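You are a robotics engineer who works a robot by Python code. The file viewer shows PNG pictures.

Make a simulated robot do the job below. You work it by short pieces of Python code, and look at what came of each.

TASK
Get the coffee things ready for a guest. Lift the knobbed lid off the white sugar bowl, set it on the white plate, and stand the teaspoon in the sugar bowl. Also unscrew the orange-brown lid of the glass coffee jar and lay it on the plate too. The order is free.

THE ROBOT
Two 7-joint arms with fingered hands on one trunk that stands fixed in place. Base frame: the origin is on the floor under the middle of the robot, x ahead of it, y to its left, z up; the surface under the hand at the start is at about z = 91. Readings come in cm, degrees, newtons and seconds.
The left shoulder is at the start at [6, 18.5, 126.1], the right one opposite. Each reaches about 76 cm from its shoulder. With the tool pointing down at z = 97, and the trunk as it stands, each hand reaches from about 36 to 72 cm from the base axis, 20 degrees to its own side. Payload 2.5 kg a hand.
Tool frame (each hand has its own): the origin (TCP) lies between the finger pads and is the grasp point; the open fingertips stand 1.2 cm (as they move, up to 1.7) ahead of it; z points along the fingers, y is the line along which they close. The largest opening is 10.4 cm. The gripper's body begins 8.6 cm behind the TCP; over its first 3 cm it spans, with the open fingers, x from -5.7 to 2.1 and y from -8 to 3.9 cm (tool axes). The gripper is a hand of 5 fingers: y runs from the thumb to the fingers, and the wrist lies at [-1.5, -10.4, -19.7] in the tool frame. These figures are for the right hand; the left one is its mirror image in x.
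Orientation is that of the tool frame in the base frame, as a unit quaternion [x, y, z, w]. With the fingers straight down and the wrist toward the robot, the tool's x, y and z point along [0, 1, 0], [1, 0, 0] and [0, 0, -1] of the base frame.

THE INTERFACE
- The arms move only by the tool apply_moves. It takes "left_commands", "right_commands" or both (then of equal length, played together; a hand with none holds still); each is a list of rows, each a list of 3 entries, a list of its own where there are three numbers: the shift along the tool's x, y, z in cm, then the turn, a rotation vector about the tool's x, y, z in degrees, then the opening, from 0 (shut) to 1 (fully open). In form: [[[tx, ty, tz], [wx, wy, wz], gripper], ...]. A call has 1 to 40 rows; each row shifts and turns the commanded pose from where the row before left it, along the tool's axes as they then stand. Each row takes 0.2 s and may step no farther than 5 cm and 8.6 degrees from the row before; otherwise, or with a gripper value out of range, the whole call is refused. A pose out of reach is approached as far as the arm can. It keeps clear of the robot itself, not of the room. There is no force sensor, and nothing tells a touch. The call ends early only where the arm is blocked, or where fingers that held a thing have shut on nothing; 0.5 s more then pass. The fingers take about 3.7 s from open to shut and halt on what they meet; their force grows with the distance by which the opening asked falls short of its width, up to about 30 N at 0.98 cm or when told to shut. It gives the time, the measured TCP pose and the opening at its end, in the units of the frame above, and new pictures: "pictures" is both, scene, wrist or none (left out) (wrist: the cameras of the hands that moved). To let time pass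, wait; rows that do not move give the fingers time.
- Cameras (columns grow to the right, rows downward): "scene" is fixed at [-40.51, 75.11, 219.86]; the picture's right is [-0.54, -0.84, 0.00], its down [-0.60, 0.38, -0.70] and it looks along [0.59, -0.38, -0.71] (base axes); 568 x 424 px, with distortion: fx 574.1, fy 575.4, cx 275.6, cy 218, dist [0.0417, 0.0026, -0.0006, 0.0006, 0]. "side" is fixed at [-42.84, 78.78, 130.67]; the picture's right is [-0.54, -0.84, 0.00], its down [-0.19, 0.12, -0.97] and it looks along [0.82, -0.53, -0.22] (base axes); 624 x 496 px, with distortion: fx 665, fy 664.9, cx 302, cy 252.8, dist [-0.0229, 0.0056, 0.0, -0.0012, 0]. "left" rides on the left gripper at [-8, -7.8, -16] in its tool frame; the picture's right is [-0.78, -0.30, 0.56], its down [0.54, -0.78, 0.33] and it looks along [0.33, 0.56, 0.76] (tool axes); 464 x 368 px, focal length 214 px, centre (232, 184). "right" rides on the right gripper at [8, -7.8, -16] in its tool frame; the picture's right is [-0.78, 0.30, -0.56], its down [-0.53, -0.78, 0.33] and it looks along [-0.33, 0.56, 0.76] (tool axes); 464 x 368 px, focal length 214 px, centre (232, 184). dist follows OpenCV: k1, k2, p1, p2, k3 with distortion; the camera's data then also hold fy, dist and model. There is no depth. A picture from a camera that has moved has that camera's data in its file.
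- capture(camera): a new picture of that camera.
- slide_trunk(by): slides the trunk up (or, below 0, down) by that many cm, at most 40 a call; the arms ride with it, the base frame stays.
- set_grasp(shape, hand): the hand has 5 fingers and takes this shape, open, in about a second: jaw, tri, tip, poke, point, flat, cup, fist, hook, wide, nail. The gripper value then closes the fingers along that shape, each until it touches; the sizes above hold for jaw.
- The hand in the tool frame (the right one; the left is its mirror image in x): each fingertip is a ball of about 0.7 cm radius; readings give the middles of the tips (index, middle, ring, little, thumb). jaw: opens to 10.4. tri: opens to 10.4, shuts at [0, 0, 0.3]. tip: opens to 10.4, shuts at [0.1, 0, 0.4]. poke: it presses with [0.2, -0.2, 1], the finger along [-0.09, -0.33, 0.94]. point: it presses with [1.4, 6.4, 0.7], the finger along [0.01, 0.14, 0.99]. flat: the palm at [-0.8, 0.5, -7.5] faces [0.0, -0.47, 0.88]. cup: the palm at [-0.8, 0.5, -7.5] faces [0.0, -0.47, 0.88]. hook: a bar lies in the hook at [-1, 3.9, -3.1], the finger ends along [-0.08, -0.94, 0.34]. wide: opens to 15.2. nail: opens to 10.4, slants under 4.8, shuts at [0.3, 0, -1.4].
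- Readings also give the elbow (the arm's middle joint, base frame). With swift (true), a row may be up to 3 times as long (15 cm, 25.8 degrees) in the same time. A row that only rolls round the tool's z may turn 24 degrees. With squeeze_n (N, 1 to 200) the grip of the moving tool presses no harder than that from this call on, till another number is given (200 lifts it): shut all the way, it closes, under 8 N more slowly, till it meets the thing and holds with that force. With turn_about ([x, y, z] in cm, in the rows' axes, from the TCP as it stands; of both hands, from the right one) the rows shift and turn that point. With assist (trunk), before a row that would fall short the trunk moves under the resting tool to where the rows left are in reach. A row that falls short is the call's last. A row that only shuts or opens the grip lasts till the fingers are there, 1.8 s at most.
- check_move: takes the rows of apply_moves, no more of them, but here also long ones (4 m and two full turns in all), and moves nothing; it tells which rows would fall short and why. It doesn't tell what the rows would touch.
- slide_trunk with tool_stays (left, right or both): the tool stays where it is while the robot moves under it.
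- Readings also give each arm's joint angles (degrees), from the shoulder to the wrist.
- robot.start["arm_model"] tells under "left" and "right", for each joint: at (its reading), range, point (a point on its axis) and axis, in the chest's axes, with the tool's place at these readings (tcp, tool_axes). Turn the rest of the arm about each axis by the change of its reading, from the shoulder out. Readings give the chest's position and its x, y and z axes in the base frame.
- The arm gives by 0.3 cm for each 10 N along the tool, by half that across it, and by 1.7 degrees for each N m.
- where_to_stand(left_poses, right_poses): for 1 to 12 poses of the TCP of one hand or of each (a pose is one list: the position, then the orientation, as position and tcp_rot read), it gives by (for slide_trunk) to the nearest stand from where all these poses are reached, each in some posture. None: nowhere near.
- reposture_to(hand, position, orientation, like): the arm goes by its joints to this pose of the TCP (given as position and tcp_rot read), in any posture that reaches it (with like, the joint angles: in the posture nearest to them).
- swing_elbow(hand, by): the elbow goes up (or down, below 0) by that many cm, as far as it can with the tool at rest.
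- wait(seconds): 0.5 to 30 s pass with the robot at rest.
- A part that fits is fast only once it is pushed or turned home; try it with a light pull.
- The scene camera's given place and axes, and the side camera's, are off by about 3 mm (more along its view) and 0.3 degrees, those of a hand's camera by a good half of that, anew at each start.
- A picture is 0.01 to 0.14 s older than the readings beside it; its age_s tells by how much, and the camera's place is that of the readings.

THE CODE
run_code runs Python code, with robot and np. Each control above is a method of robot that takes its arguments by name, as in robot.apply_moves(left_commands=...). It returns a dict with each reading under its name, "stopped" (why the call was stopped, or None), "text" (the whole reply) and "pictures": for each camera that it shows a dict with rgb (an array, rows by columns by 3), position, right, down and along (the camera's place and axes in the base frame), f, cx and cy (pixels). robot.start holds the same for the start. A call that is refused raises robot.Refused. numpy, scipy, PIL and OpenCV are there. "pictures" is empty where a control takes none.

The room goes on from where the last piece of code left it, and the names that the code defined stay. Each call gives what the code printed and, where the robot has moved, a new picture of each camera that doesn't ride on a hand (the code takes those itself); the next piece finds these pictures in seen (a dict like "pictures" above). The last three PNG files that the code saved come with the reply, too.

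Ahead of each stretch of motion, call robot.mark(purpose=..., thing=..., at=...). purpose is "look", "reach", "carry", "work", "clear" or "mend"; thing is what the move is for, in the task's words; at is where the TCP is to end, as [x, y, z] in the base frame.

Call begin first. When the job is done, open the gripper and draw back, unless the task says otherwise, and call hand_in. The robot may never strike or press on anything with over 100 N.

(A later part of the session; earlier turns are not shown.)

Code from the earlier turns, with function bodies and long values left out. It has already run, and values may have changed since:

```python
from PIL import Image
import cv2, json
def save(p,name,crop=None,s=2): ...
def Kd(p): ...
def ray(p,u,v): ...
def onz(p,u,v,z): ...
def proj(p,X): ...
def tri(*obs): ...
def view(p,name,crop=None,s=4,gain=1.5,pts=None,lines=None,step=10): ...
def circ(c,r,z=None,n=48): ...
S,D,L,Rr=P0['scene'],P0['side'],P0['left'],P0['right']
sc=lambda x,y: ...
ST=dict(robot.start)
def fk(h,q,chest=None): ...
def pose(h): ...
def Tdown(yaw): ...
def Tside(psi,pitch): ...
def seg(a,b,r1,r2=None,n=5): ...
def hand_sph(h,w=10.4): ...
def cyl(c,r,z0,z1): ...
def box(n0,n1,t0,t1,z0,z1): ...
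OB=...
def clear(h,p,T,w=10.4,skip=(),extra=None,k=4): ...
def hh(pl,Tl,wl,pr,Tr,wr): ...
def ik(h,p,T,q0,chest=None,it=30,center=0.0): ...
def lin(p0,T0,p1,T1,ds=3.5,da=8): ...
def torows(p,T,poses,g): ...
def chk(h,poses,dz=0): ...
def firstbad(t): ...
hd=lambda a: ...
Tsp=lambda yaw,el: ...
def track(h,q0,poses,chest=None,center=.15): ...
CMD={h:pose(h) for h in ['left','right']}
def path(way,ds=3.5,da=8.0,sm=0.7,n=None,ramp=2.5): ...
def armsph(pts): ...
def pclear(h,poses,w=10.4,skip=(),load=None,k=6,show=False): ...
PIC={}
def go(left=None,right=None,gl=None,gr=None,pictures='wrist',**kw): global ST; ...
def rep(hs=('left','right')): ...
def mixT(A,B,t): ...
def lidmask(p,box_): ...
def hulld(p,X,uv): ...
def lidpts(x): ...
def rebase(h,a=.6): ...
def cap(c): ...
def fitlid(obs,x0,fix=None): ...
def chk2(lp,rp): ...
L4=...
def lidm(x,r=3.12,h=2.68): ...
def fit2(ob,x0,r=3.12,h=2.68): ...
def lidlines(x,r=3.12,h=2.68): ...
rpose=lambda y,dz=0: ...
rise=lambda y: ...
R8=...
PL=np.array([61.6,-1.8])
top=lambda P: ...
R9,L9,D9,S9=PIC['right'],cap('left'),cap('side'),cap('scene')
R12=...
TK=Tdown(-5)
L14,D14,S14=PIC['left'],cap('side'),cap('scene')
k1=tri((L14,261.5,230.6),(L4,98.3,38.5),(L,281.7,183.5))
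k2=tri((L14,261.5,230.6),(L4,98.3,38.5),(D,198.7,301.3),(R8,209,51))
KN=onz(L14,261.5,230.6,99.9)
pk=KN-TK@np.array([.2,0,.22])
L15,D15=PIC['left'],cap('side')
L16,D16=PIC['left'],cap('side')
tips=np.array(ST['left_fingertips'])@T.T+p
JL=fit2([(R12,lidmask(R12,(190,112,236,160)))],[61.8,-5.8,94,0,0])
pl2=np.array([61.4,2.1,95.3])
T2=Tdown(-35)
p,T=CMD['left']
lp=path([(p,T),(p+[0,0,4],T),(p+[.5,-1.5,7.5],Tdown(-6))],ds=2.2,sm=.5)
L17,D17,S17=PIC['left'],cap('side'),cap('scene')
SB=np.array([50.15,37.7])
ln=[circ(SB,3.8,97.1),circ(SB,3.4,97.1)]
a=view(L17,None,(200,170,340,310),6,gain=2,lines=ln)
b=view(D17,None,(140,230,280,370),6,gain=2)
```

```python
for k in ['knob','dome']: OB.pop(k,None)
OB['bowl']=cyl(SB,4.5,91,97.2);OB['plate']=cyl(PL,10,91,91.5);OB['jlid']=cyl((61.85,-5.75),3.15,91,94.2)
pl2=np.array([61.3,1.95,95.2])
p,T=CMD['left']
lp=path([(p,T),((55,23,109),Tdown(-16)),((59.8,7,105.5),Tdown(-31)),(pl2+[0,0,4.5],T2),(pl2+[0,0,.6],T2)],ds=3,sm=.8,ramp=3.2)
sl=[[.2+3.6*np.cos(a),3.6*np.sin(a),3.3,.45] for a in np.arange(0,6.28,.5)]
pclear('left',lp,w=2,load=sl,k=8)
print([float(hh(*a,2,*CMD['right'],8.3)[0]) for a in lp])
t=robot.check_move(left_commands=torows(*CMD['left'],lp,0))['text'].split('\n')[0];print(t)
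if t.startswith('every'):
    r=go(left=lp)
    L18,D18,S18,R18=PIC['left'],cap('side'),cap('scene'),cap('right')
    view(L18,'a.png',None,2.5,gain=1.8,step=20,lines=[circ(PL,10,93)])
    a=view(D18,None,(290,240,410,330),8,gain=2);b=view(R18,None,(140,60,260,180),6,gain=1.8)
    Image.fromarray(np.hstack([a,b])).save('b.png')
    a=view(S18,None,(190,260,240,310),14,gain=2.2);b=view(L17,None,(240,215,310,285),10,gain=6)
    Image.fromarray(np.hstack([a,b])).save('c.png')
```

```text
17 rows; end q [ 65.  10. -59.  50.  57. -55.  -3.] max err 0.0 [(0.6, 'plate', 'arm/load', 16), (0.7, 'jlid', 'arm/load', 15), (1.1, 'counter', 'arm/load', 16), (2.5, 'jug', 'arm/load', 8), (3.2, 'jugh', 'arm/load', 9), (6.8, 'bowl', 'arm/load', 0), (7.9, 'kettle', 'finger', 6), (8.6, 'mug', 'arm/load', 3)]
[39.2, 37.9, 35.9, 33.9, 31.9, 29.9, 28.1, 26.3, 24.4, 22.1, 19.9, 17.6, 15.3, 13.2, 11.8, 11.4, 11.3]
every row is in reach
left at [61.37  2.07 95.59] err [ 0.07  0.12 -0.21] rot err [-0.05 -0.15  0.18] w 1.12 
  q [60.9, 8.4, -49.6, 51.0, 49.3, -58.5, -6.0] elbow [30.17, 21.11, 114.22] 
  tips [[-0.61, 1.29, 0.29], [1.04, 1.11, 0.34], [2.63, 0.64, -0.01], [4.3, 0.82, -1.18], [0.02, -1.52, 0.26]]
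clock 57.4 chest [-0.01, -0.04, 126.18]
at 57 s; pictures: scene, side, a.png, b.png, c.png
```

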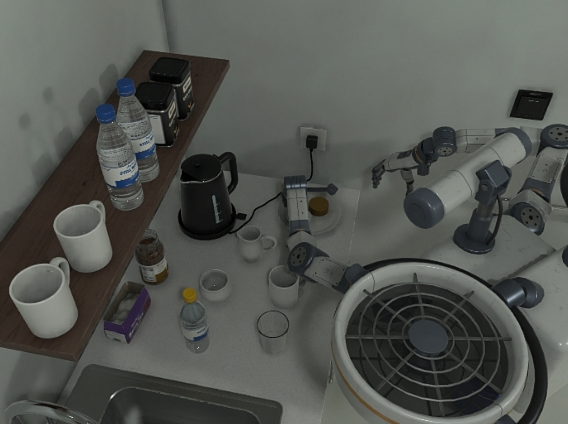

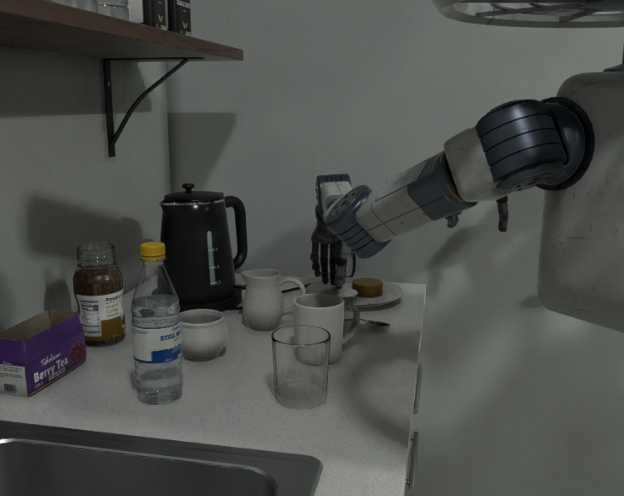

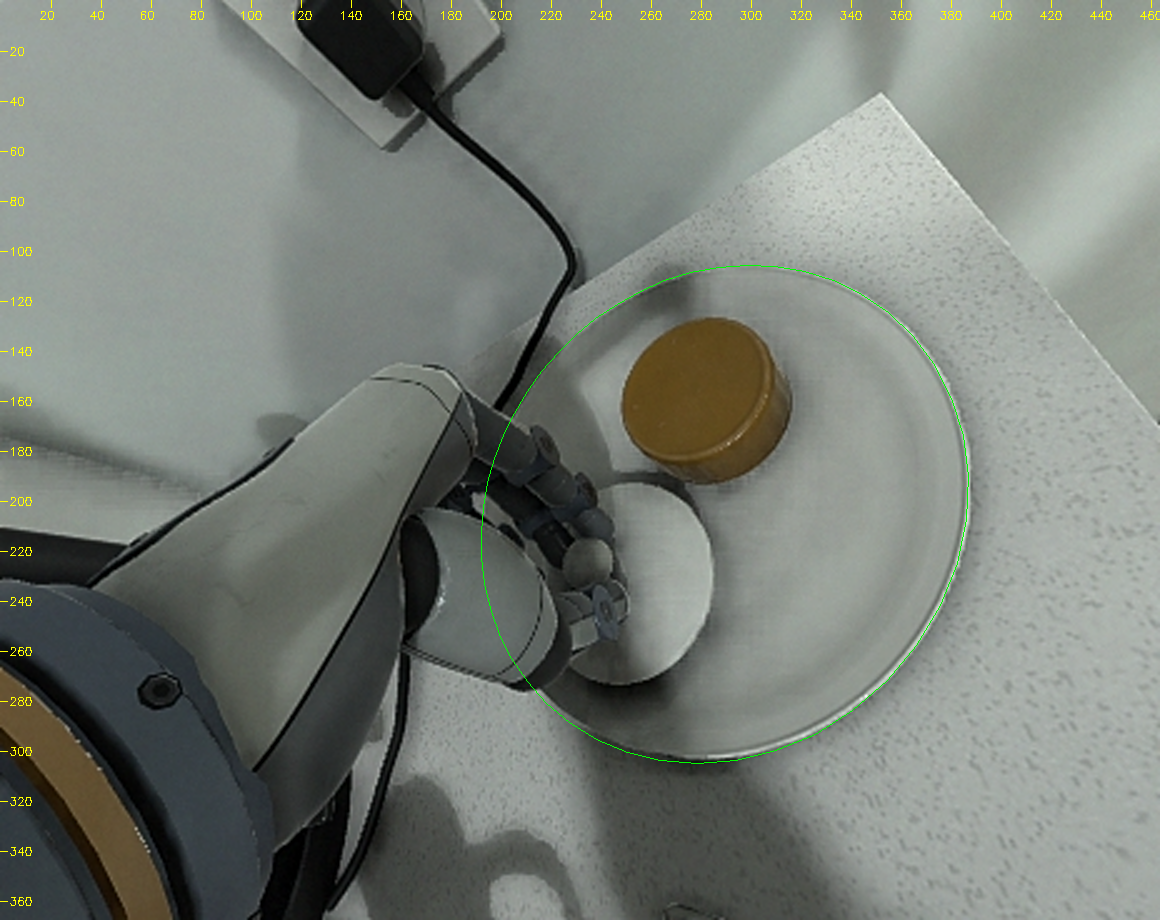

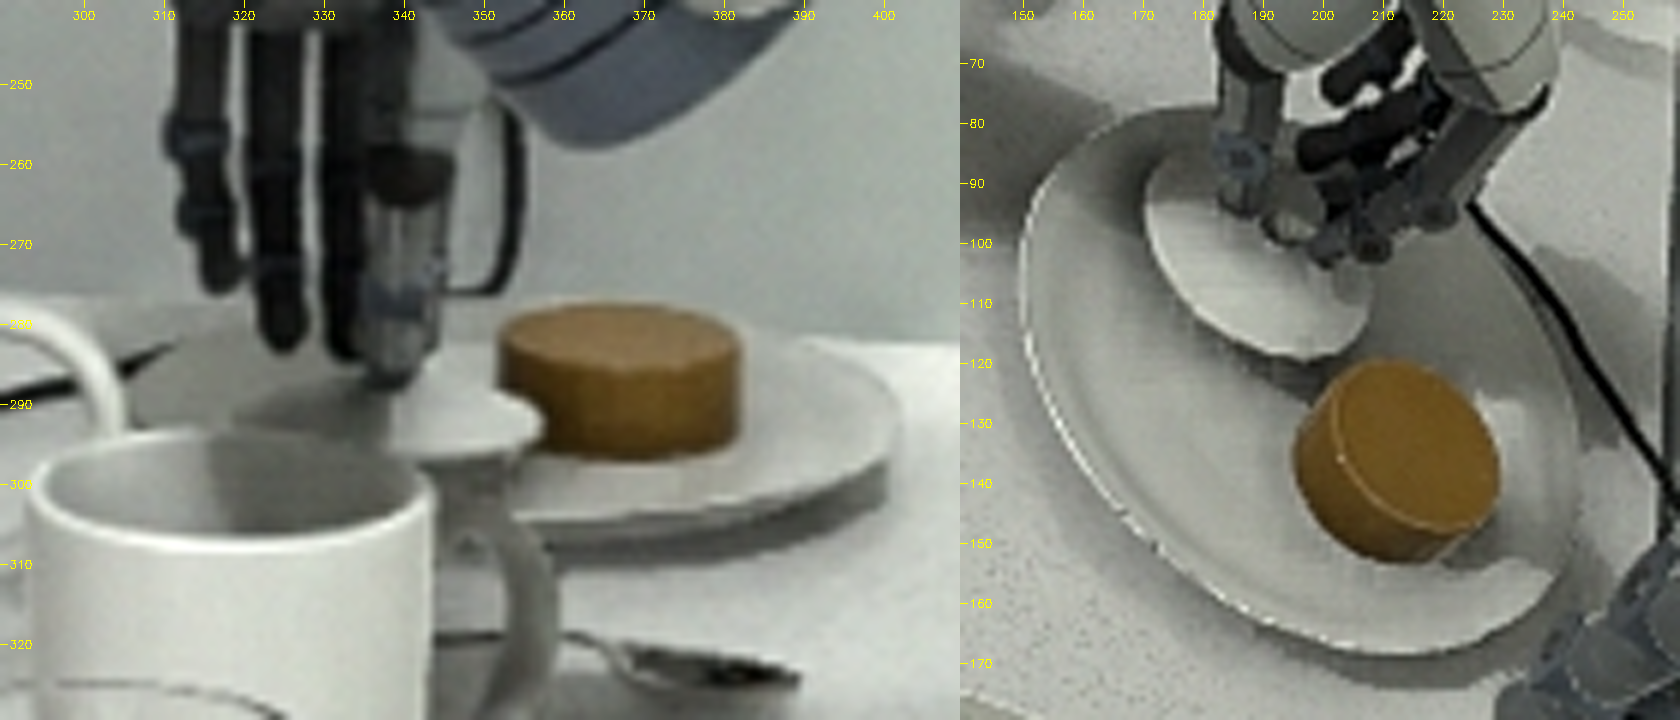

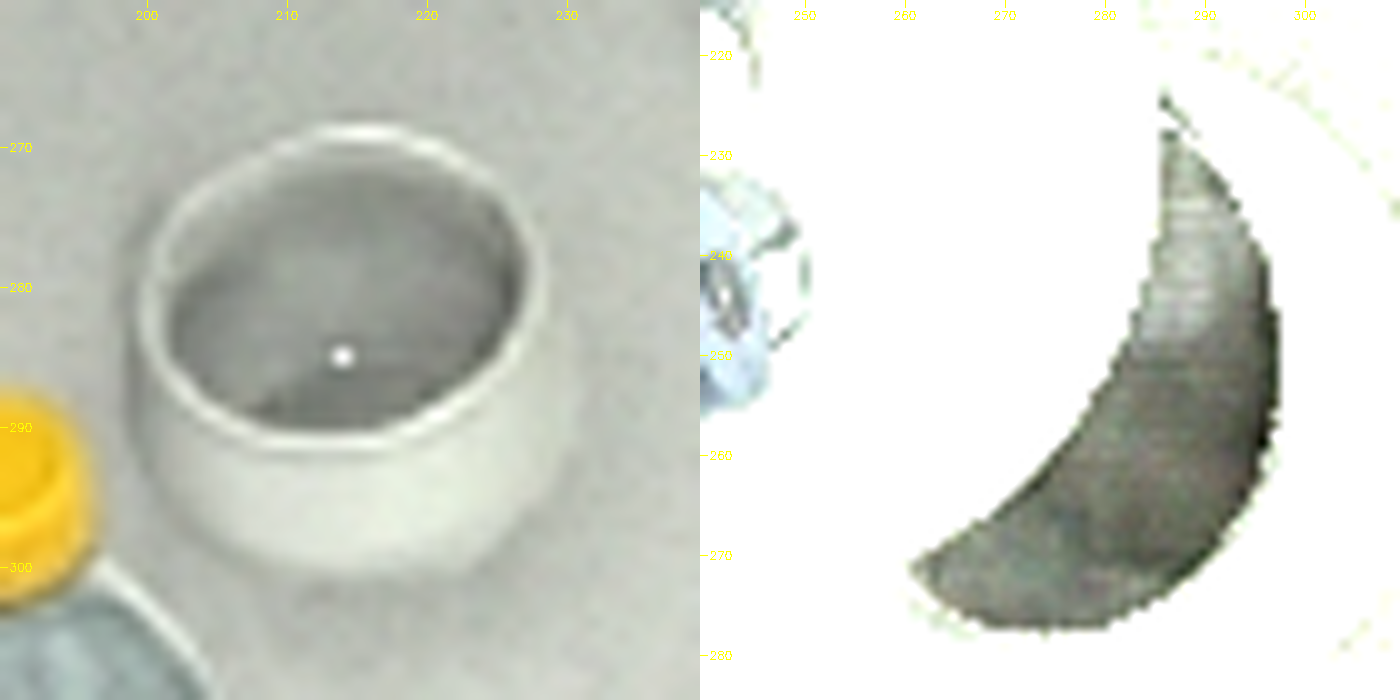

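```python
r=go(left=[(pl2+[0,0,.25],T2),(pl2+[0,0,0],T2)])
print(fk('left',ST['left_joint angles'])[0])
L19,D19=PIC['left'],cap('side')
a=view(D18,None,(310,265,390,315),11,gain=2);b=view(D19,None,(310,265,390,315),11,gain=2)
Image.fromarray(np.hstack([a,b])).save('a.png')
R19=cap('right')
a=view(R19,None,(65,55,145,130),10,gain=1.8);b=view(Rr,None,(60,215,130,315),7.5,gain=1.8)
Image.fromarray(np.hstack([a,b])).save('b.png')
```

```text
left at [61.17  2.09 95.1 ] err [-0.13  0.14 -0.1 ] rot err [-0.15 -0.21  0.18] w 1.13 
  q [60.5, 8.2, -49.7, 50.5, 49.1, -57.8, -6.3] elbow [30.18, 20.92, 113.83] 
  tips [[-0.61, 1.29, 0.29], [1.09, 0.96, 0.3], [2.63, 0.64, -0.01], [4.3, 0.82, -1.18], [0.03, -1.66, 0.29]]
clock 58.2 chest [-0.02, -0.05, 126.18]
[61.16  1.98 95.09]
at 58 s; pictures: scene, side, a.png, b.png
```

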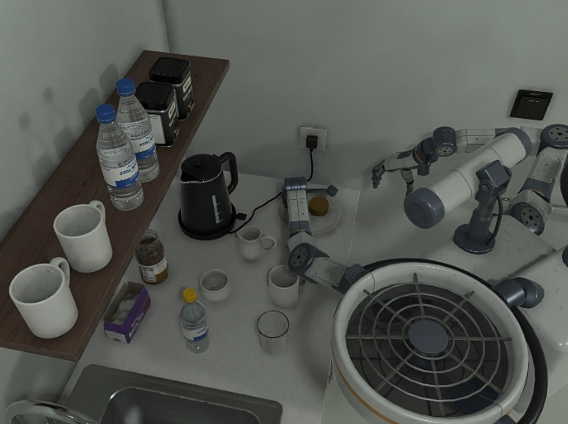

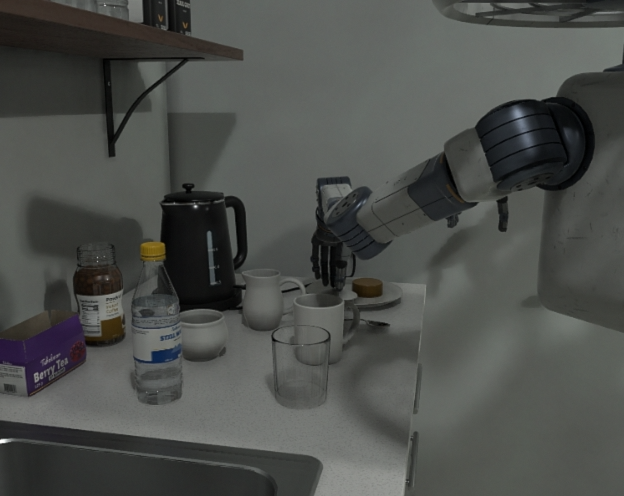

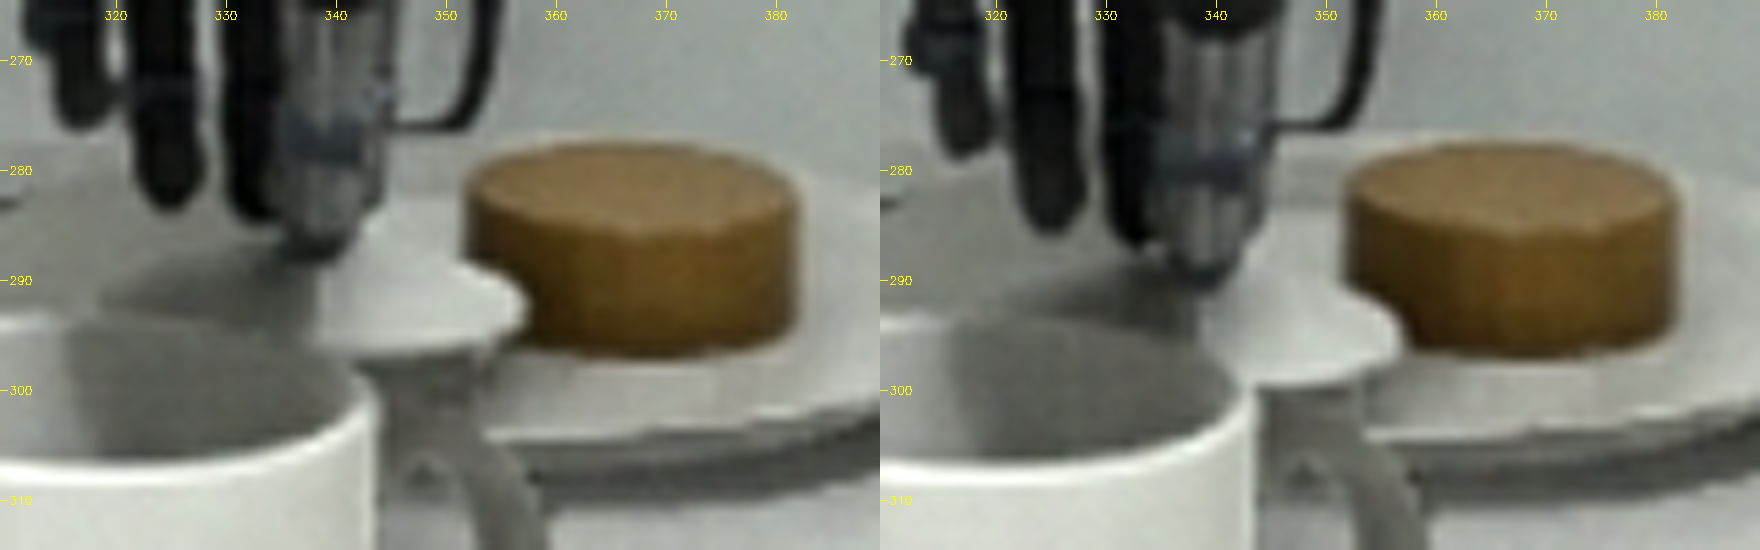

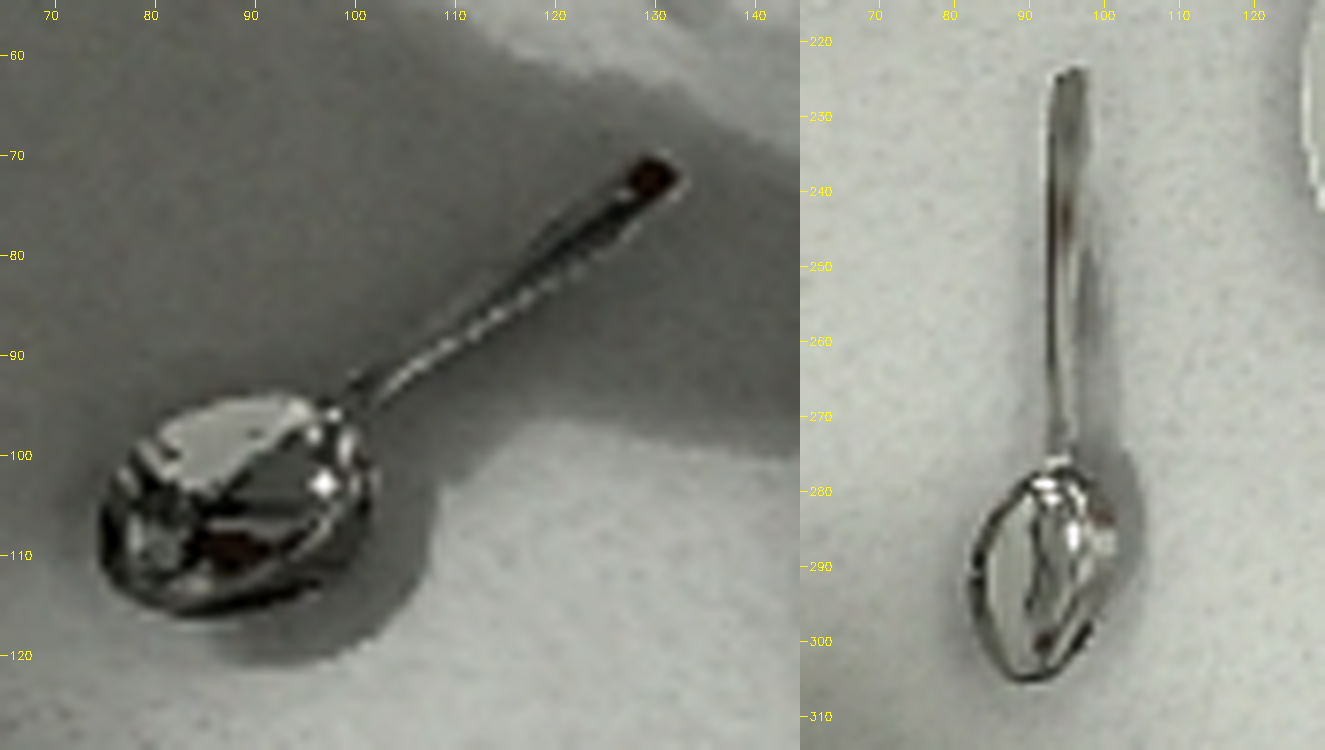

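```python
E=tri((Rr,95.7,223.5),(R19,131.3,70.8),(L,400,112),(L14,451.5,91));Tp=tri((Rr,90,305.5),(R19,76,113),(D,390,324.5));Nk=tri((Rr,94,274),(R19,100,95),(D,363,319.3))
print(E,Tp,Nk)
E,Tp=E[0],Tp[0];d=(E-Tp);SL=np.linalg.norm(d);sa=np.degrees(np.arctan2(d[1],d[0]));print(SL,sa)
gp=Tp+9.3*hd(sa);TS=Tdown(sa-90)
p,T=CMD['left']
pre=np.array([gp[0],gp[1],96.0])
lp=path([(p,T),(p+[0,0,4.2],T),((55,7,99.5),Tdown(-50)),(pre,TS)],ds=2.5,sm=.6)
OB['slid']=cyl(pl2,4,91,93.4);OB['sknob']=cyl(pl2,1.1,91,95.7)
pclear('left',lp,w=3.7,k=8)
t=robot.check_move(left_commands=torows(*CMD['left'],lp+[(pre-[0,0,4],TS)],.3))['text'].split('\n')[0];print(t)
if t.startswith('every'):
    robot.mark(purpose='clear',thing='knobbed lid of the sugar bowl',at=[float(v) for v in p])
    r=go(left=[(p,T)],gl=.36,pictures=None)
    assert ST['left_grip_width']>3.2
    robot.mark(purpose='reach',thing='teaspoon',at=[float(gp[0]),float(gp[1]),92.1])
    r=go(left=lp,gl=[.36]*4+[.28])
    L20,D20,R20=PIC['left'],cap('side'),cap('right')
    view(L20,'a.png',None,2.5,gain=1.8,step=20,pts=[E,Tp,Nk[0]])
    view(R20,'b.png',(50,0,270,190),5,gain=1.8,step=20,pts=[E,Tp,Nk[0]])
```

```text
(array([54.82, 11.78, 91.28]), [0.25, 0.26, 0.4, 0.15]) (array([42.77,  4.87, 92.15]), [0.12, 0.16, 0.21]) (array([47.24,  7.18, 92.23]), [0.1, 0.09, 0.04])
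13.917884178279396 29.831855803913545
9 rows; end q [ 50.  34. -49.  83.  73. -67. -28.] max err 0.0 [(0.8, 'sknob', 'thumb', 0), (1.7, 'slid', 'finger', 0), (2.5, 'jlid', 'finger', 0), (3.6, 'plate', 'finger', 0), (4.0, 'counter', 'finger', 8), (4.3, 'spoon', 'finger', 8), (4.9, 'jugh', 'thumb', 8), (6.2, 'glass', 'arm/load', 8)]
every row is in reach
left at [61.17  2.12 95.08] err [-0.13  0.17 -0.12] rot err [-0.15 -0.21  0.18] w 3.63 
  q [60.5, 8.2, -49.7, 50.5, 49.2, -57.8, -6.3] elbow [30.18, 20.92, 113.83] 
  tips [[-0.6, 2.59, 0.39], [1.16, 2.45, 0.38], [2.66, 2.62, -0.04], [4.15, 2.78, -1.19], [0.01, -2.6, 0.32]]
clock 59.3 chest [-0.02, -0.04, 126.18]
left at [50.99  9.59 95.87] err [ 0.15  0.09 -0.13] rot err [ 0.17 -0.19  0.19] w 2.95 
  q [48.6, 33.0, -46.0, 83.2, 70.6, -68.2, -28.7] elbow [24.58, 31.67, 111.54] 
  tips [[-0.61, 2.28, 0.31], [1.07, 2.14, 0.43], [2.72, 2.28, 0.03], [4.13, 2.36, -1.11], [-0.04, -2.36, 0.28]]
clock 61.6 chest [-0.02, -0.04, 126.18]
at 62 s; pictures: scene, side, a.png, b.png
```

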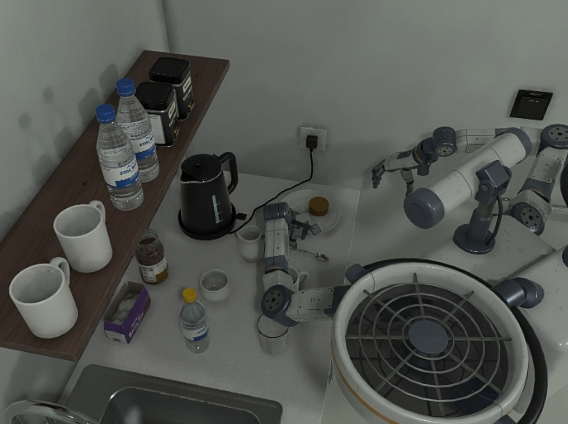

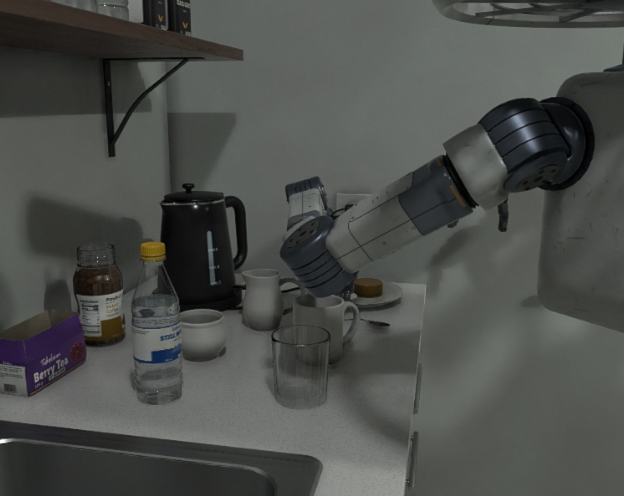

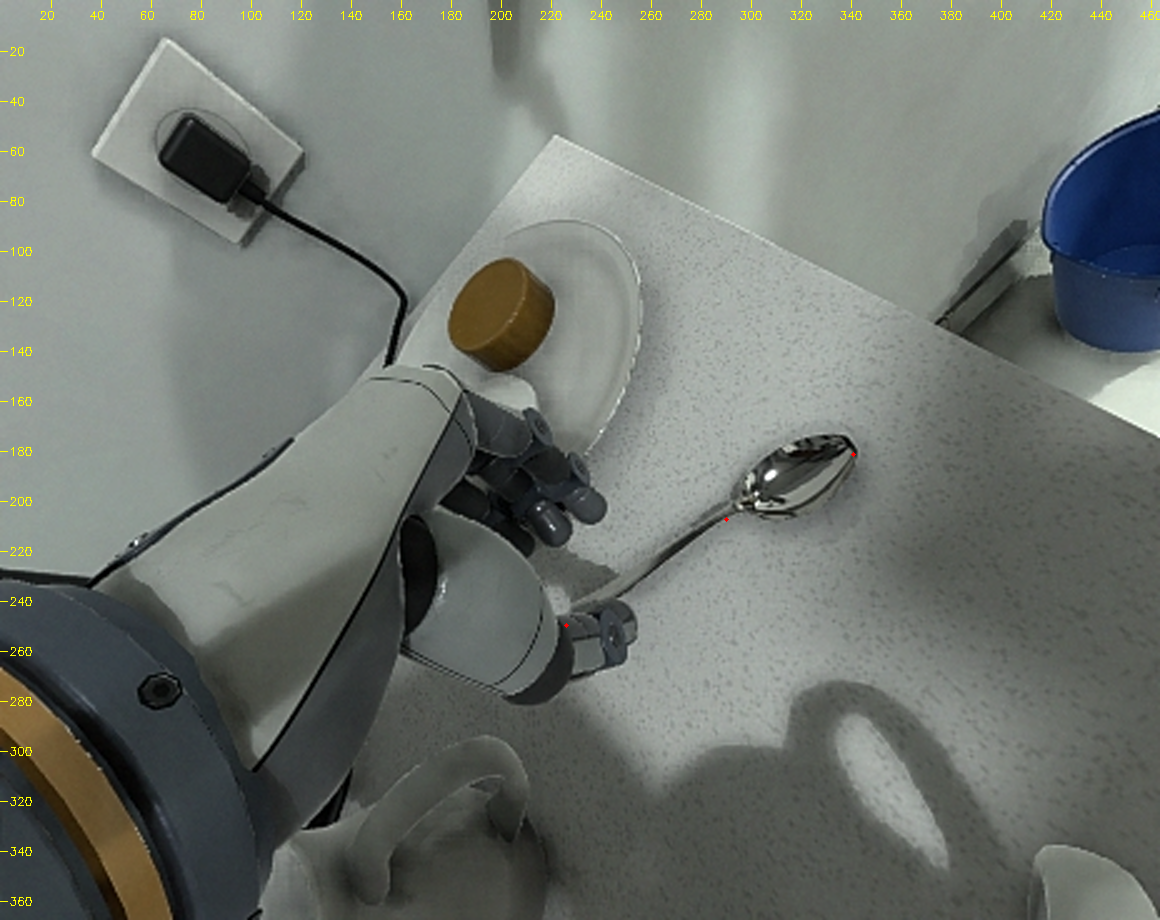

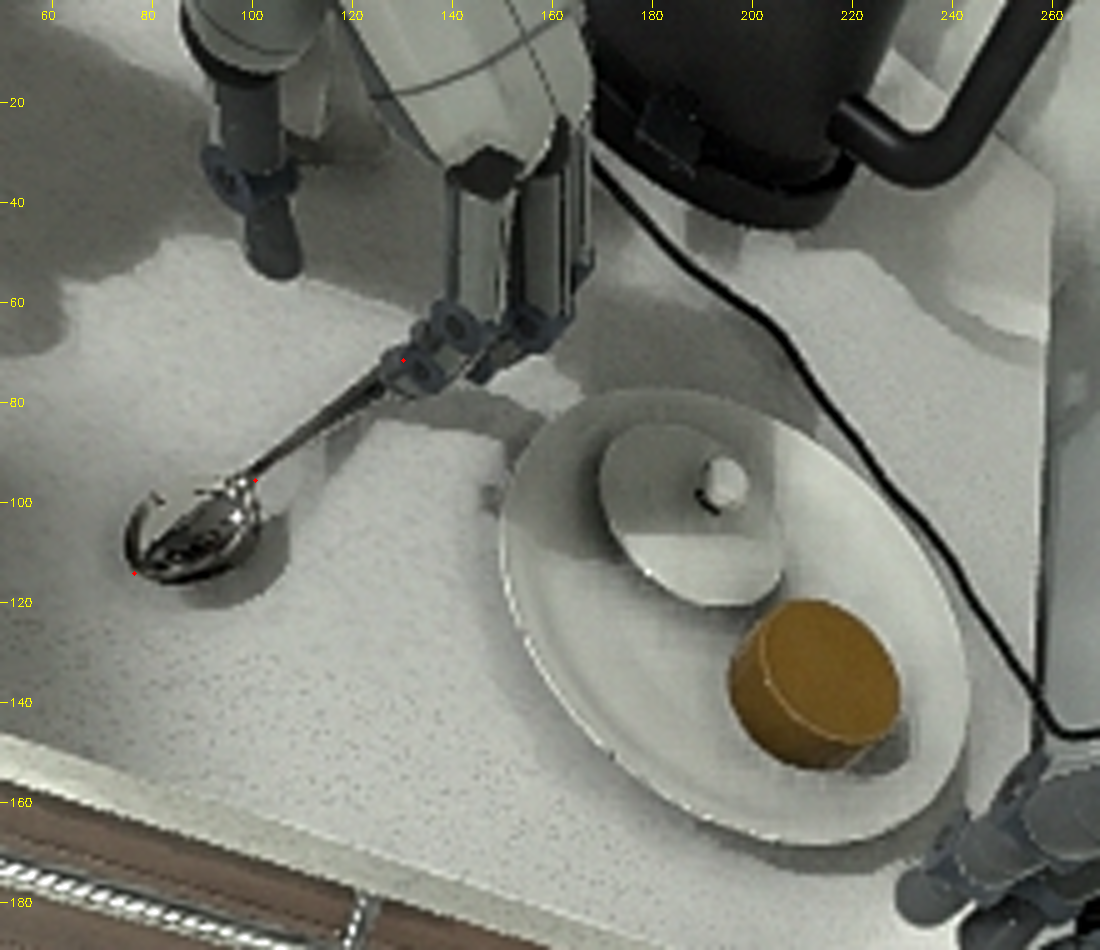

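```python
def ortho(p,x0,x1,y0,y1,z,res=.05):
    xs=np.arange(x0,x1,res);ys=np.arange(y0,y1,res);X,Y=np.meshgrid(xs,ys)
    uv=proj(p,np.stack([X.ravel(),Y.ravel(),np.full(X.size,z)],1)).reshape(*X.shape,2).astype(np.float32)
    g=cv2.remap(p['rgb'].astype(np.float32).mean(2),uv[...,0],uv[...,1],cv2.INTER_CUBIC)
    return g/np.maximum(cv2.GaussianBlur(g,(0,0),10),1)-1
for name,A,B,bx in [('18-20',L18,L20,(44,50,-3,3)),('19-20',L19,L20,(44,50,-3,3)),('19-20b',L19,L20,(48,53,-9,-4))]:
  for z in [90.6,91,91.4]:
    a=ortho(A,*bx,z);b=ortho(B,*bx,z);m=cv2.matchTemplate(a,b[20:-20,20:-20],cv2.TM_CCOEFF_NORMED);_,v,_,l=cv2.minMaxLoc(m);print(name,z,round(v,2),(np.array(l)-20)*.05)
print('corner',tri((L18,352.5,36.7),(L20,222,53.3),(R19,253.5,209),(L4,360,309.5)),tri((L18,352.5,36.7),(L20,222,53.3),(L4,360,309.5)))
print(fk('left',ST['left_joint angles'])[0],pose('left')[0],L20['position'],pose('left')[0]+pose('left')[1]@[-8,-7.8,-16])
view(L20,'a.png',(215,160,355,265),9,gain=2)
```

```text
18-20 90.6 0.04 [0.4 1. ]
18-20 91 0.05 [ 0.9 -0.3]
18-20 91.4 0.06 [0.55 0.95]
19-20 90.6 0.04 [0.5  0.75]
19-20 91 0.07 [0.5 1. ]
19-20 91.4 0.06 [0.7  0.75]
19-20b 90.6 0.49 [-0.05  0.1 ]
19-20b 91 0.49 [ 0.15 -0.1 ]
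19-20b 91.4 0.49 [ 0.3  -0.35]
corner (array([ 62.02, -22.25,  91.01]), [0.01, 0.18, 0.71, 0.53]) (array([ 62.23, -22.8 ,  90.45]), [0.09, 0.15, 0.2])
[50.88  9.52 95.89] [50.99  9.59 95.87] [ 39.96  12.28 111.8 ] [ 40.11  12.29 111.84]
at 62 s; pictures: a.png
```

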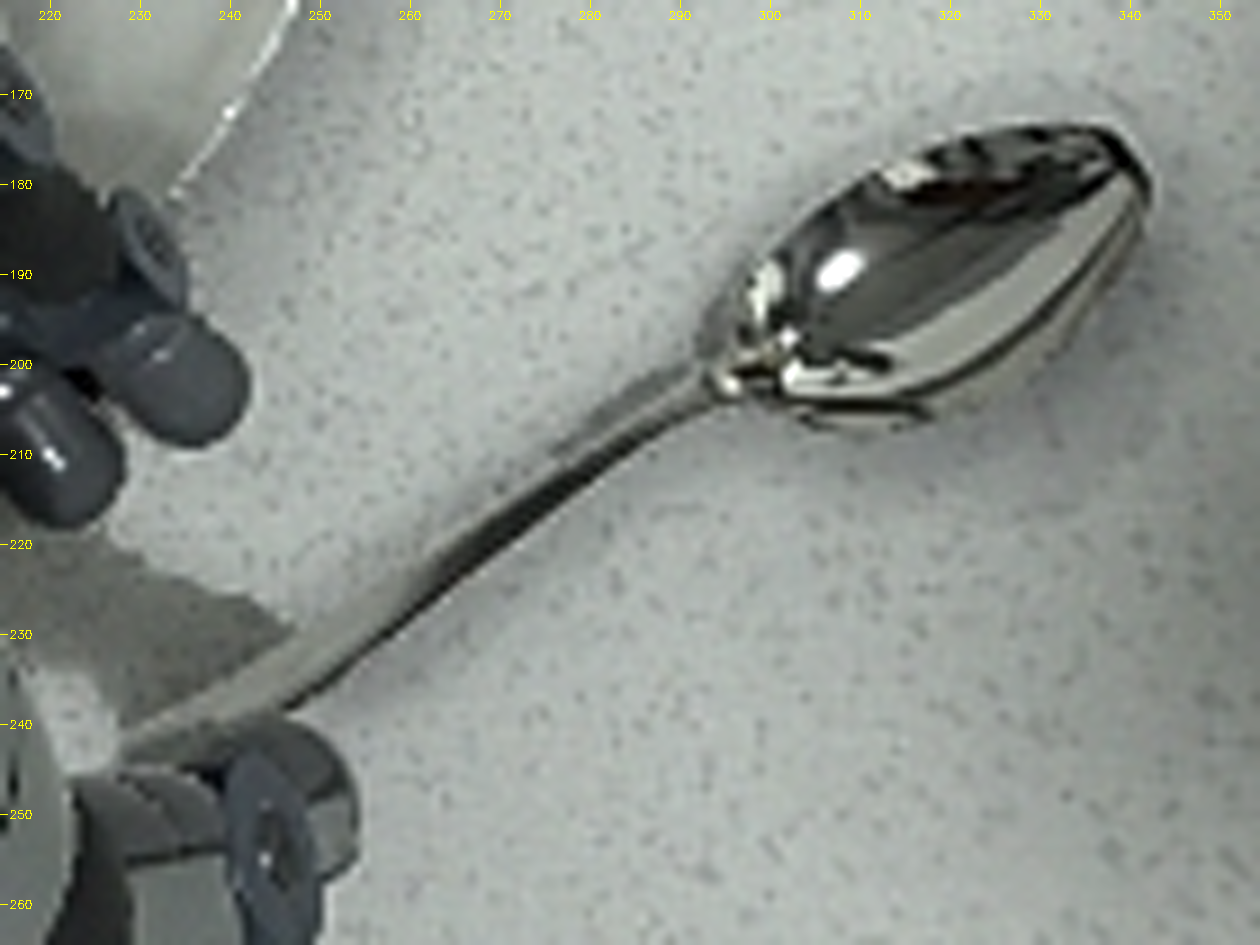

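```python
for name,A,B,bx in [('18-20',L18,L20,(48,53,-9,-4)),('L20-R9',L20,R9,(53,59,-17,-12.5)),('L18-R9',L18,R9,(58,64,-18,-13)),('L14-L15',L14,L15,(52,60,29,34)),('L0-L15',L,L15,(55,63,29,37)),('L4-L15',L4,L15,(46,52,23,30)),('L15-R8',L15,R8,(46,52,23,30)),('L20-R19',L20,R19,(44,50,-3,3))]:
  best=[]
  for z in [90.4,91.2]:
    a=ortho(A,*bx,z);b=ortho(B,*bx,z);m=cv2.matchTemplate(a,b[20:-20,20:-20],cv2.TM_CCOEFF_NORMED);_,v,_,l=cv2.minMaxLoc(m);best.append((v,(np.array(l)-20)*.05))
  d0,d1=best[0][1],best[1][1];k=-(d0@(d1-d0))/max((d1-d0)@(d1-d0),1e-6)
  print(name,round(best[0][0],2),round(best[1][0],2),d0,d1,'z',round(90.4+.8*k,2),'res',d0+k*(d1-d0))
cl=np.array([(290,203.2),(280,209.5),(270,216.8),(260,224.5),(250,232),(240,238),(230,243)])
cr=np.array([(97,97.2),(100,95),(105,91.3),(110,87.3),(115,83.5),(120,79.6),(125,76),(130,72),(134,69)])
us=np.linspace(97,134,150);vs=np.interp(us,cr[:,0],cr[:,1]);HP=[]
for u,v in cl:
    o1,r1=ray(L20,u,v);best=None
    for a,b in zip(us,vs):
        o2_,r2=ray(R19,a,b);n=np.cross(r1,r2);dd=abs((o2_-o1)@n)/np.linalg.norm(n)
        if best is None or dd<best[0]:best=(dd,a,b)
    X=tri((L20,u,v),(R19,best[1],best[2]))[0];HP.append(X);print(X,'s',round((X-Tp)@hd(sa),2),'lat',round((X-Tp)@hd(sa-90),2))
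print('tip',tri((L20,340.5,177.5),(R19,76,113),(Rr,90,305.5)))
# insertion options
for s0 in [8.5,9.3]:
 for el,tilt in [(58,0),(58,6),(64,6),(58,20)]:
  for hdg in [24,30,40,55,70]:
    T=Tsp(hdg-90,el-tilt);ax=hd(hdg)*np.cos(np.radians(el))+[0,0,np.sin(np.radians(el))]
    rim=np.r_[SB,97.0]+hd(hdg)*2.9;tip=rim-ax*(97-91.5)/ax[2];p=tip+ax*s0-T[:,2]*.4
    print(s0,el,tilt,hdg,p,clear('left',p,T,2.0,k=3))
```

```text
18-20 0.58 0.58 [-0.2  0.4] [ 0.2 -0.1] z 90.95 res [0.07 0.06]
L20-R9 0.31 0.49 [1.   0.15] [0.9 0.6] z 90.52 res [0.98 0.22]
L18-R9 0.12 0.12 [-0.7  1. ] [-0.15  0.4 ] z 91.59 res [0.12 0.11]
L14-L15 0.69 0.68 [ 0.  -0.1] [ 0.05 -0.05] z 91.2 res [ 0.05 -0.05]
L0-L15 0.14 0.16 [ 0.7  -0.15] [-0.1  0.2] z 91.04 res [0.06 0.13]
L4-L15 0.23 0.23 [0.05 0.3 ] [-0.35 -0.65] z 90.63 res [-0.06  0.03]
L15-R8 0.26 0.35 [-1.   -0.35] [-0.15 -0.1 ] z 91.36 res [ 0.02 -0.05]
L20-R19 0.61 0.58 [-0.25 -0.9 ] [-0.2  -0.05] z 91.26 res [-0.2   0.01]
[47.05  6.94 92.75] s 4.74 lat 0.33
[48.06  7.51 92.63] s 5.9 lat 0.34
[49.16  8.2  92.44] s 7.2 lat 0.29
[50.34  8.95 92.17] s 8.6 lat 0.23
[51.57  9.73 91.88] s 10.05 lat 0.16
[52.82 10.42 91.77] s 11.48 lat 0.18
[54.02 11.04 91.8 ] s 12.83 lat 0.24
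tip (array([42.78,  4.8 , 92.55]), [0.13, 0.07, 0.17])
8.5 58 0 24 [53.46 39.18 98.92] [(0.4, 'bowl', 'finger'), (1.6, 'bottle', 'cuff'), (1.6, 'bottletop', 'wrist')]
8.5 58 0 30 [53.29 39.51 98.92] [(0.4, 'bowl', 'finger'), (0.4, 'glass', 'cam'), (2.7, 'bottle', 'cuff')]
8.5 58 0 40 [52.93 40.03 98.92] [(-0.8, 'glass', 'cam'), (0.4, 'bowl', 'finger'), (4.7, 'bottle', 'cuff')]
8.5 58 0 55 [52.23 40.67 98.92] [(0.4, 'bowl', 'finger'), (0.8, 'glass', 'cam'), (2.7, 'mug', 'cam')]
8.5 58 0 70 [51.39 41.11 98.92] [(-1.8, 'mug', 'cam'), (0.4, 'bowl', 'finger'), (4.8, 'glass', 'cam')]
8.5 58 6 24 [53.49 39.19 98.95] [(0.4, 'bowl', 'finger'), (0.5, 'bottletop', 'wrist'), (2.0, 'bottle', 'cuff')]
8.5 58 6 30 [53.31 39.53 98.95] [(0.4, 'bowl', 'finger'), (1.7, 'glass', 'cam'), (2.1, 'bottletop', 'wrist')]
8.5 58 6 40 [52.95 40.05 98.95] [(0.4, 'bowl', 'finger'), (0.8, 'glass', 'cam'), (4.4, 'bottle', 'cuff')]
8.5 58 6 55 [52.24 40.69 98.95] [(0.4, 'bowl', 'finger'), (1.8, 'glass', 'cam'), (3.3, 'mug', 'cam')]
8.5 58 6 70 [51.4  41.13 98.95] [(0.1, 'mug', 'cam'), (0.4, 'bowl', 'finger'), (5.2, 'glass', 'cam')]
8.5 64 6 24 [53.44 39.17 99.35] [(0.8, 'bowl', 'finger'), (1.7, 'bottletop', 'wrist'), (1.8, 'bottle', 'cuff')]
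8.5 64 6 30 [53.27 39.5  99.35] [(0.5, 'glass', 'cam'), (0.8, 'bowl', 'finger'), (2.9, 'bottle', 'cuff')]
8.5 64 6 40 [52.91 40.02 99.35] [(-0.6, 'glass', 'cam'), (0.8, 'bowl', 'finger'), (4.8, 'bottle', 'cuff')]
8.5 64 6 55 [52.22 40.65 99.35] [(0.8, 'bowl', 'finger'), (0.9, 'glass', 'cam'), (2.8, 'mug', 'cam')]
8.5 64 6 70 [51.38 41.09 99.35] [(-1.5, 'mug', 'cam'), (0.8, 'bowl', 'finger'), (4.9, 'glass', 'cam')]
8.5 58 20 24 [53.55 39.21 99.02] [(-0.4, 'bottletop', 'wrist'), (0.5, 'bowl', 'finger'), (3.7, 'bottle', 'cuff')]
8.5 58 20 30 [53.37 39.56 99.02] [(0.5, 'bottletop', 'wrist'), (0.5, 'bowl', 'finger'), (4.0, 'bottle', 'cuff')]
8.5 58 20 40 [53.   40.09 99.02] [(0.5, 'bowl', 'finger'), (2.3, 'bottletop', 'wrist'), (4.7, 'bottle', 'cuff')]
8.5 58 20 55 [52.28 40.75 99.02] [(0.5, 'bowl', 'finger'), (5.3, 'bottletop', 'wrist'), (5.7, 'glass', 'cam')]
8.5 58 20 70 [51.42 41.2  99.02] [(0.5, 'bowl', 'finger'), (4.7, 'mug', 'cam'), (6.7, 'counter', 'finger')]
9.3 58 0 24 [53.85 39.35 99.6 ] [(1.0, 'bowl', 'finger'), (1.3, 'bottletop', 'wrist'), (1.8, 'bottle', 'cuff')]
9.3 58 0 30 [53.66 39.73 99.6 ] [(1.0, 'bowl', 'finger'), (1.0, 'glass', 'cam'), (2.8, 'bottle', 'cuff')]
9.3 58 0 40 [53.25 40.3  99.6 ] [(-0.1, 'glass', 'cam'), (1.0, 'bowl', 'finger'), (4.6, 'bottle', 'cuff')]
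9.3 58 0 55 [52.47 41.02 99.6 ] [(1.0, 'bowl', 'finger'), (1.1, 'glass', 'cam'), (3.0, 'mug', 'cam')]
9.3 58 0 70 [51.54 41.51 99.6 ] [(-1.1, 'mug', 'cam'), (1.0, 'bowl', 'finger'), (4.8, 'glass', 'cam')]
9.3 58 6 24 [53.87 39.36 99.63] [(0.2, 'bottletop', 'wrist'), (1.1, 'bowl', 'finger'), (2.4, 'bottle', 'cuff')]
9.3 58 6 30 [53.68 39.74 99.63] [(1.1, 'bowl', 'finger'), (1.8, 'bottletop', 'wrist'), (2.4, 'glass', 'cam')]
9.3 58 6 40 [53.27 40.32 99.63] [(1.1, 'bowl', 'finger'), (1.6, 'glass', 'cam'), (4.3, 'bottletop', 'wrist')]
9.3 58 6 55 [52.49 41.04 99.63] [(1.1, 'bowl', 'finger'), (2.3, 'glass', 'cam'), (3.8, 'mug', 'cam')]
9.3 58 6 70 [51.54 41.53 99.63] [(0.8, 'mug', 'cam'), (1.1, 'bowl', 'finger'), (5.4, 'glass', 'cam')]
9.3 64 6 24 [ 53.76  39.31 100.07] [(1.4, 'bottletop', 'wrist'), (1.5, 'bowl', 'finger'), (2.1, 'bottle', 'cuff')]
9.3 64 6 30 [ 53.58  39.68 100.07] [(1.2, 'glass', 'cam'), (1.5, 'bowl', 'finger'), (3.0, 'bottletop', 'wrist')]
9.3 64 6 40 [ 53.18  40.24 100.07] [(0.1, 'glass', 'cam'), (1.5, 'bowl', 'finger'), (4.8, 'bottle', 'cuff')]
9.3 64 6 55 [ 52.42  40.94 100.07] [(1.3, 'glass', 'cam'), (1.5, 'bowl', 'finger'), (3.0, 'mug', 'cam')]
9.3 64 6 70 [ 51.5   41.42 100.07] [(-0.7, 'mug', 'cam'), (1.5, 'bowl', 'finger'), (5.0, 'glass', 'cam')]
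9.3 58 20 24 [53.94 39.39 99.7 ] [(0.1, 'bottletop', 'wrist'), (1.2, 'bowl', 'finger'), (4.1, 'bottle', 'cam')]
9.3 58 20 30 [53.74 39.77 99.7 ] [(0.7, 'bottletop', 'wrist'), (1.2, 'bowl', 'finger'), (4.5, 'bottle', 'cuff')]
9.3 58 20 40 [53.33 40.36 99.7 ] [(1.2, 'bowl', 'finger'), (2.3, 'bottletop', 'wrist'), (5.1, 'bottle', 'cuff')]
9.3 58 20 55 [52.53 41.1  99.7 ] [(1.2, 'bowl', 'finger'), (5.2, 'bottletop', 'wrist'), (6.4, 'glass', 'cam')]
9.3 58 20 70 [51.57 41.6  99.7 ] [(1.2, 'bowl', 'finger'), (5.4, 'mug', 'cam'), (7.4, 'counter', 'finger')]
at 62 s; pictures: none, as the robot has not moved
```

```python
g=onz(L20,257.5,226.4,91.7);n_=onz(L20,290,203.2,92.4);tp=onz(L20,340.5,177.5,92.15)
sa=np.degrees(np.arctan2(*(g-tp)[1::-1]));print(g,n_,tp,sa,np.linalg.norm(g-tp))
TS=Tdown(sa-90);g=tp+hd(sa)*9.1
ps=np.array([g[0],g[1],92.15])-[.08,.05,0]
lp=path([CMD['left'],(ps,TS)],ds=1.3)
pclear('left',lp,w=2.9,k=6)
robot.mark(purpose='reach',thing='teaspoon',at=[float(v) for v in ps])
r=go(left=lp,gl=.22)
print(fk('left',ST['left_joint angles'])[0])
L21,R21=PIC['left'],cap('right')
a=view(L21,None,(195,150,345,270),6.5,gain=2);b=view(R21,None,(60,40,160,130),780/90,gain=1.8)
Image.fromarray(np.hstack([a,b])).save('a.png')
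```

```text
[50.85  9.08 91.7 ] [47.19  6.84 92.4 ] [42.78  4.52 92.15] 29.428454290813363 9.280046500626284
5 rows; end q [ 46.  32. -49.  80.  71. -63. -32.] max err 0.0 [(0.2, 'counter', 'finger', 4), (2.1, 'plate', 'finger', 4), (2.5, 'spoon', 'finger', 4), (2.9, 'jugh', 'palm', 4), (4.0, 'slid', 'finger', 4), (4.6, 'glass', 'arm/load', 4)]
left at [50.66  8.88 92.11] err [ 0.04 -0.07 -0.04] rot err [-0.3  -0.2   0.12] w 2.31 
  q [45.2, 31.2, -47.0, 80.0, 69.3, -63.6, -32.0] elbow [23.65, 31.1, 110.37] 
  tips [[-0.61, 1.78, 0.44], [1.09, 1.94, 0.39], [2.71, 1.92, -0.03], [4.33, 2.16, -1.13], [0.1, -1.84, 0.24]]
clock 63.1 chest [-0.06, -0.05, 126.18]
[50.64  8.84 92.25]
at 63 s; pictures: scene, side, a.png
```

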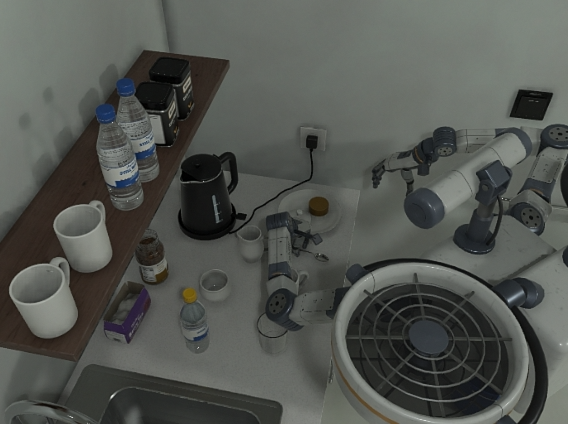

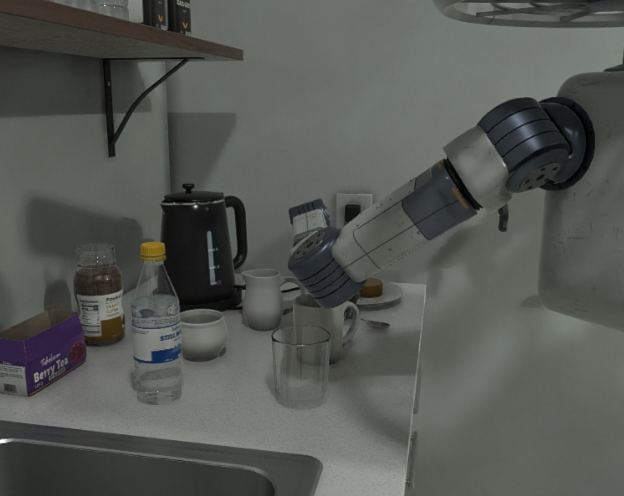

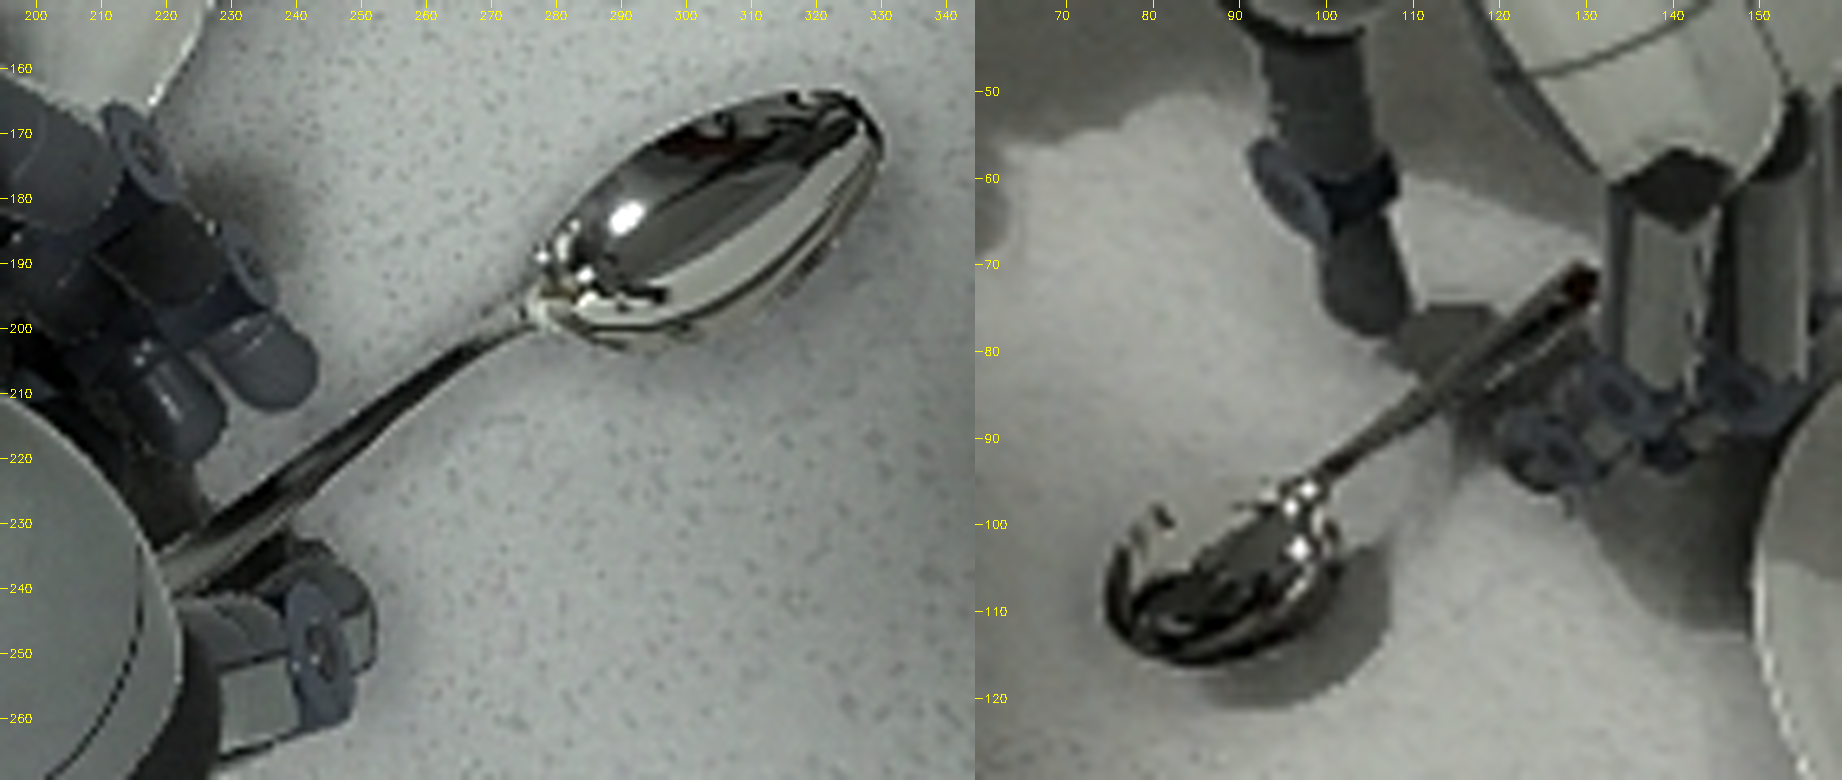

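```python
ps2=ps-[0,0,.2]
r=go(left=[(ps2,TS),(ps2,TS)],gl=[.22,0],squeeze_n=8)
print(fk('left',ST['left_joint angles'])[0])
L22,R22=PIC['left'],cap('right')
a=view(L22,None,(195,150,345,270),6.5,gain=2);b=view(R22,None,(60,40,160,130),780/90,gain=1.8)
Image.fromarray(np.hstack([a,b])).save('a.png')
```

```text
left at [50.62  9.04 92.26] err [-0.    0.09  0.31] rot err [ 0.06 -0.22  0.12] w 0.0 
  q [45.3, 31.3, -47.1, 80.1, 69.0, -63.9, -31.7] elbow [24.02, 31.29, 110.13] 
  tips [[-0.67, 0.46, 0.4], [1.11, 0.47, 0.43], [2.77, 0.0, -0.02], [4.22, 0.12, -1.2], [0.0, -1.23, 0.27]]
clock 64.9 chest [-0.14, 0.0, 126.14]
[50.53  9.05 92.19]
at 65 s; pictures: scene, side, a.png
```

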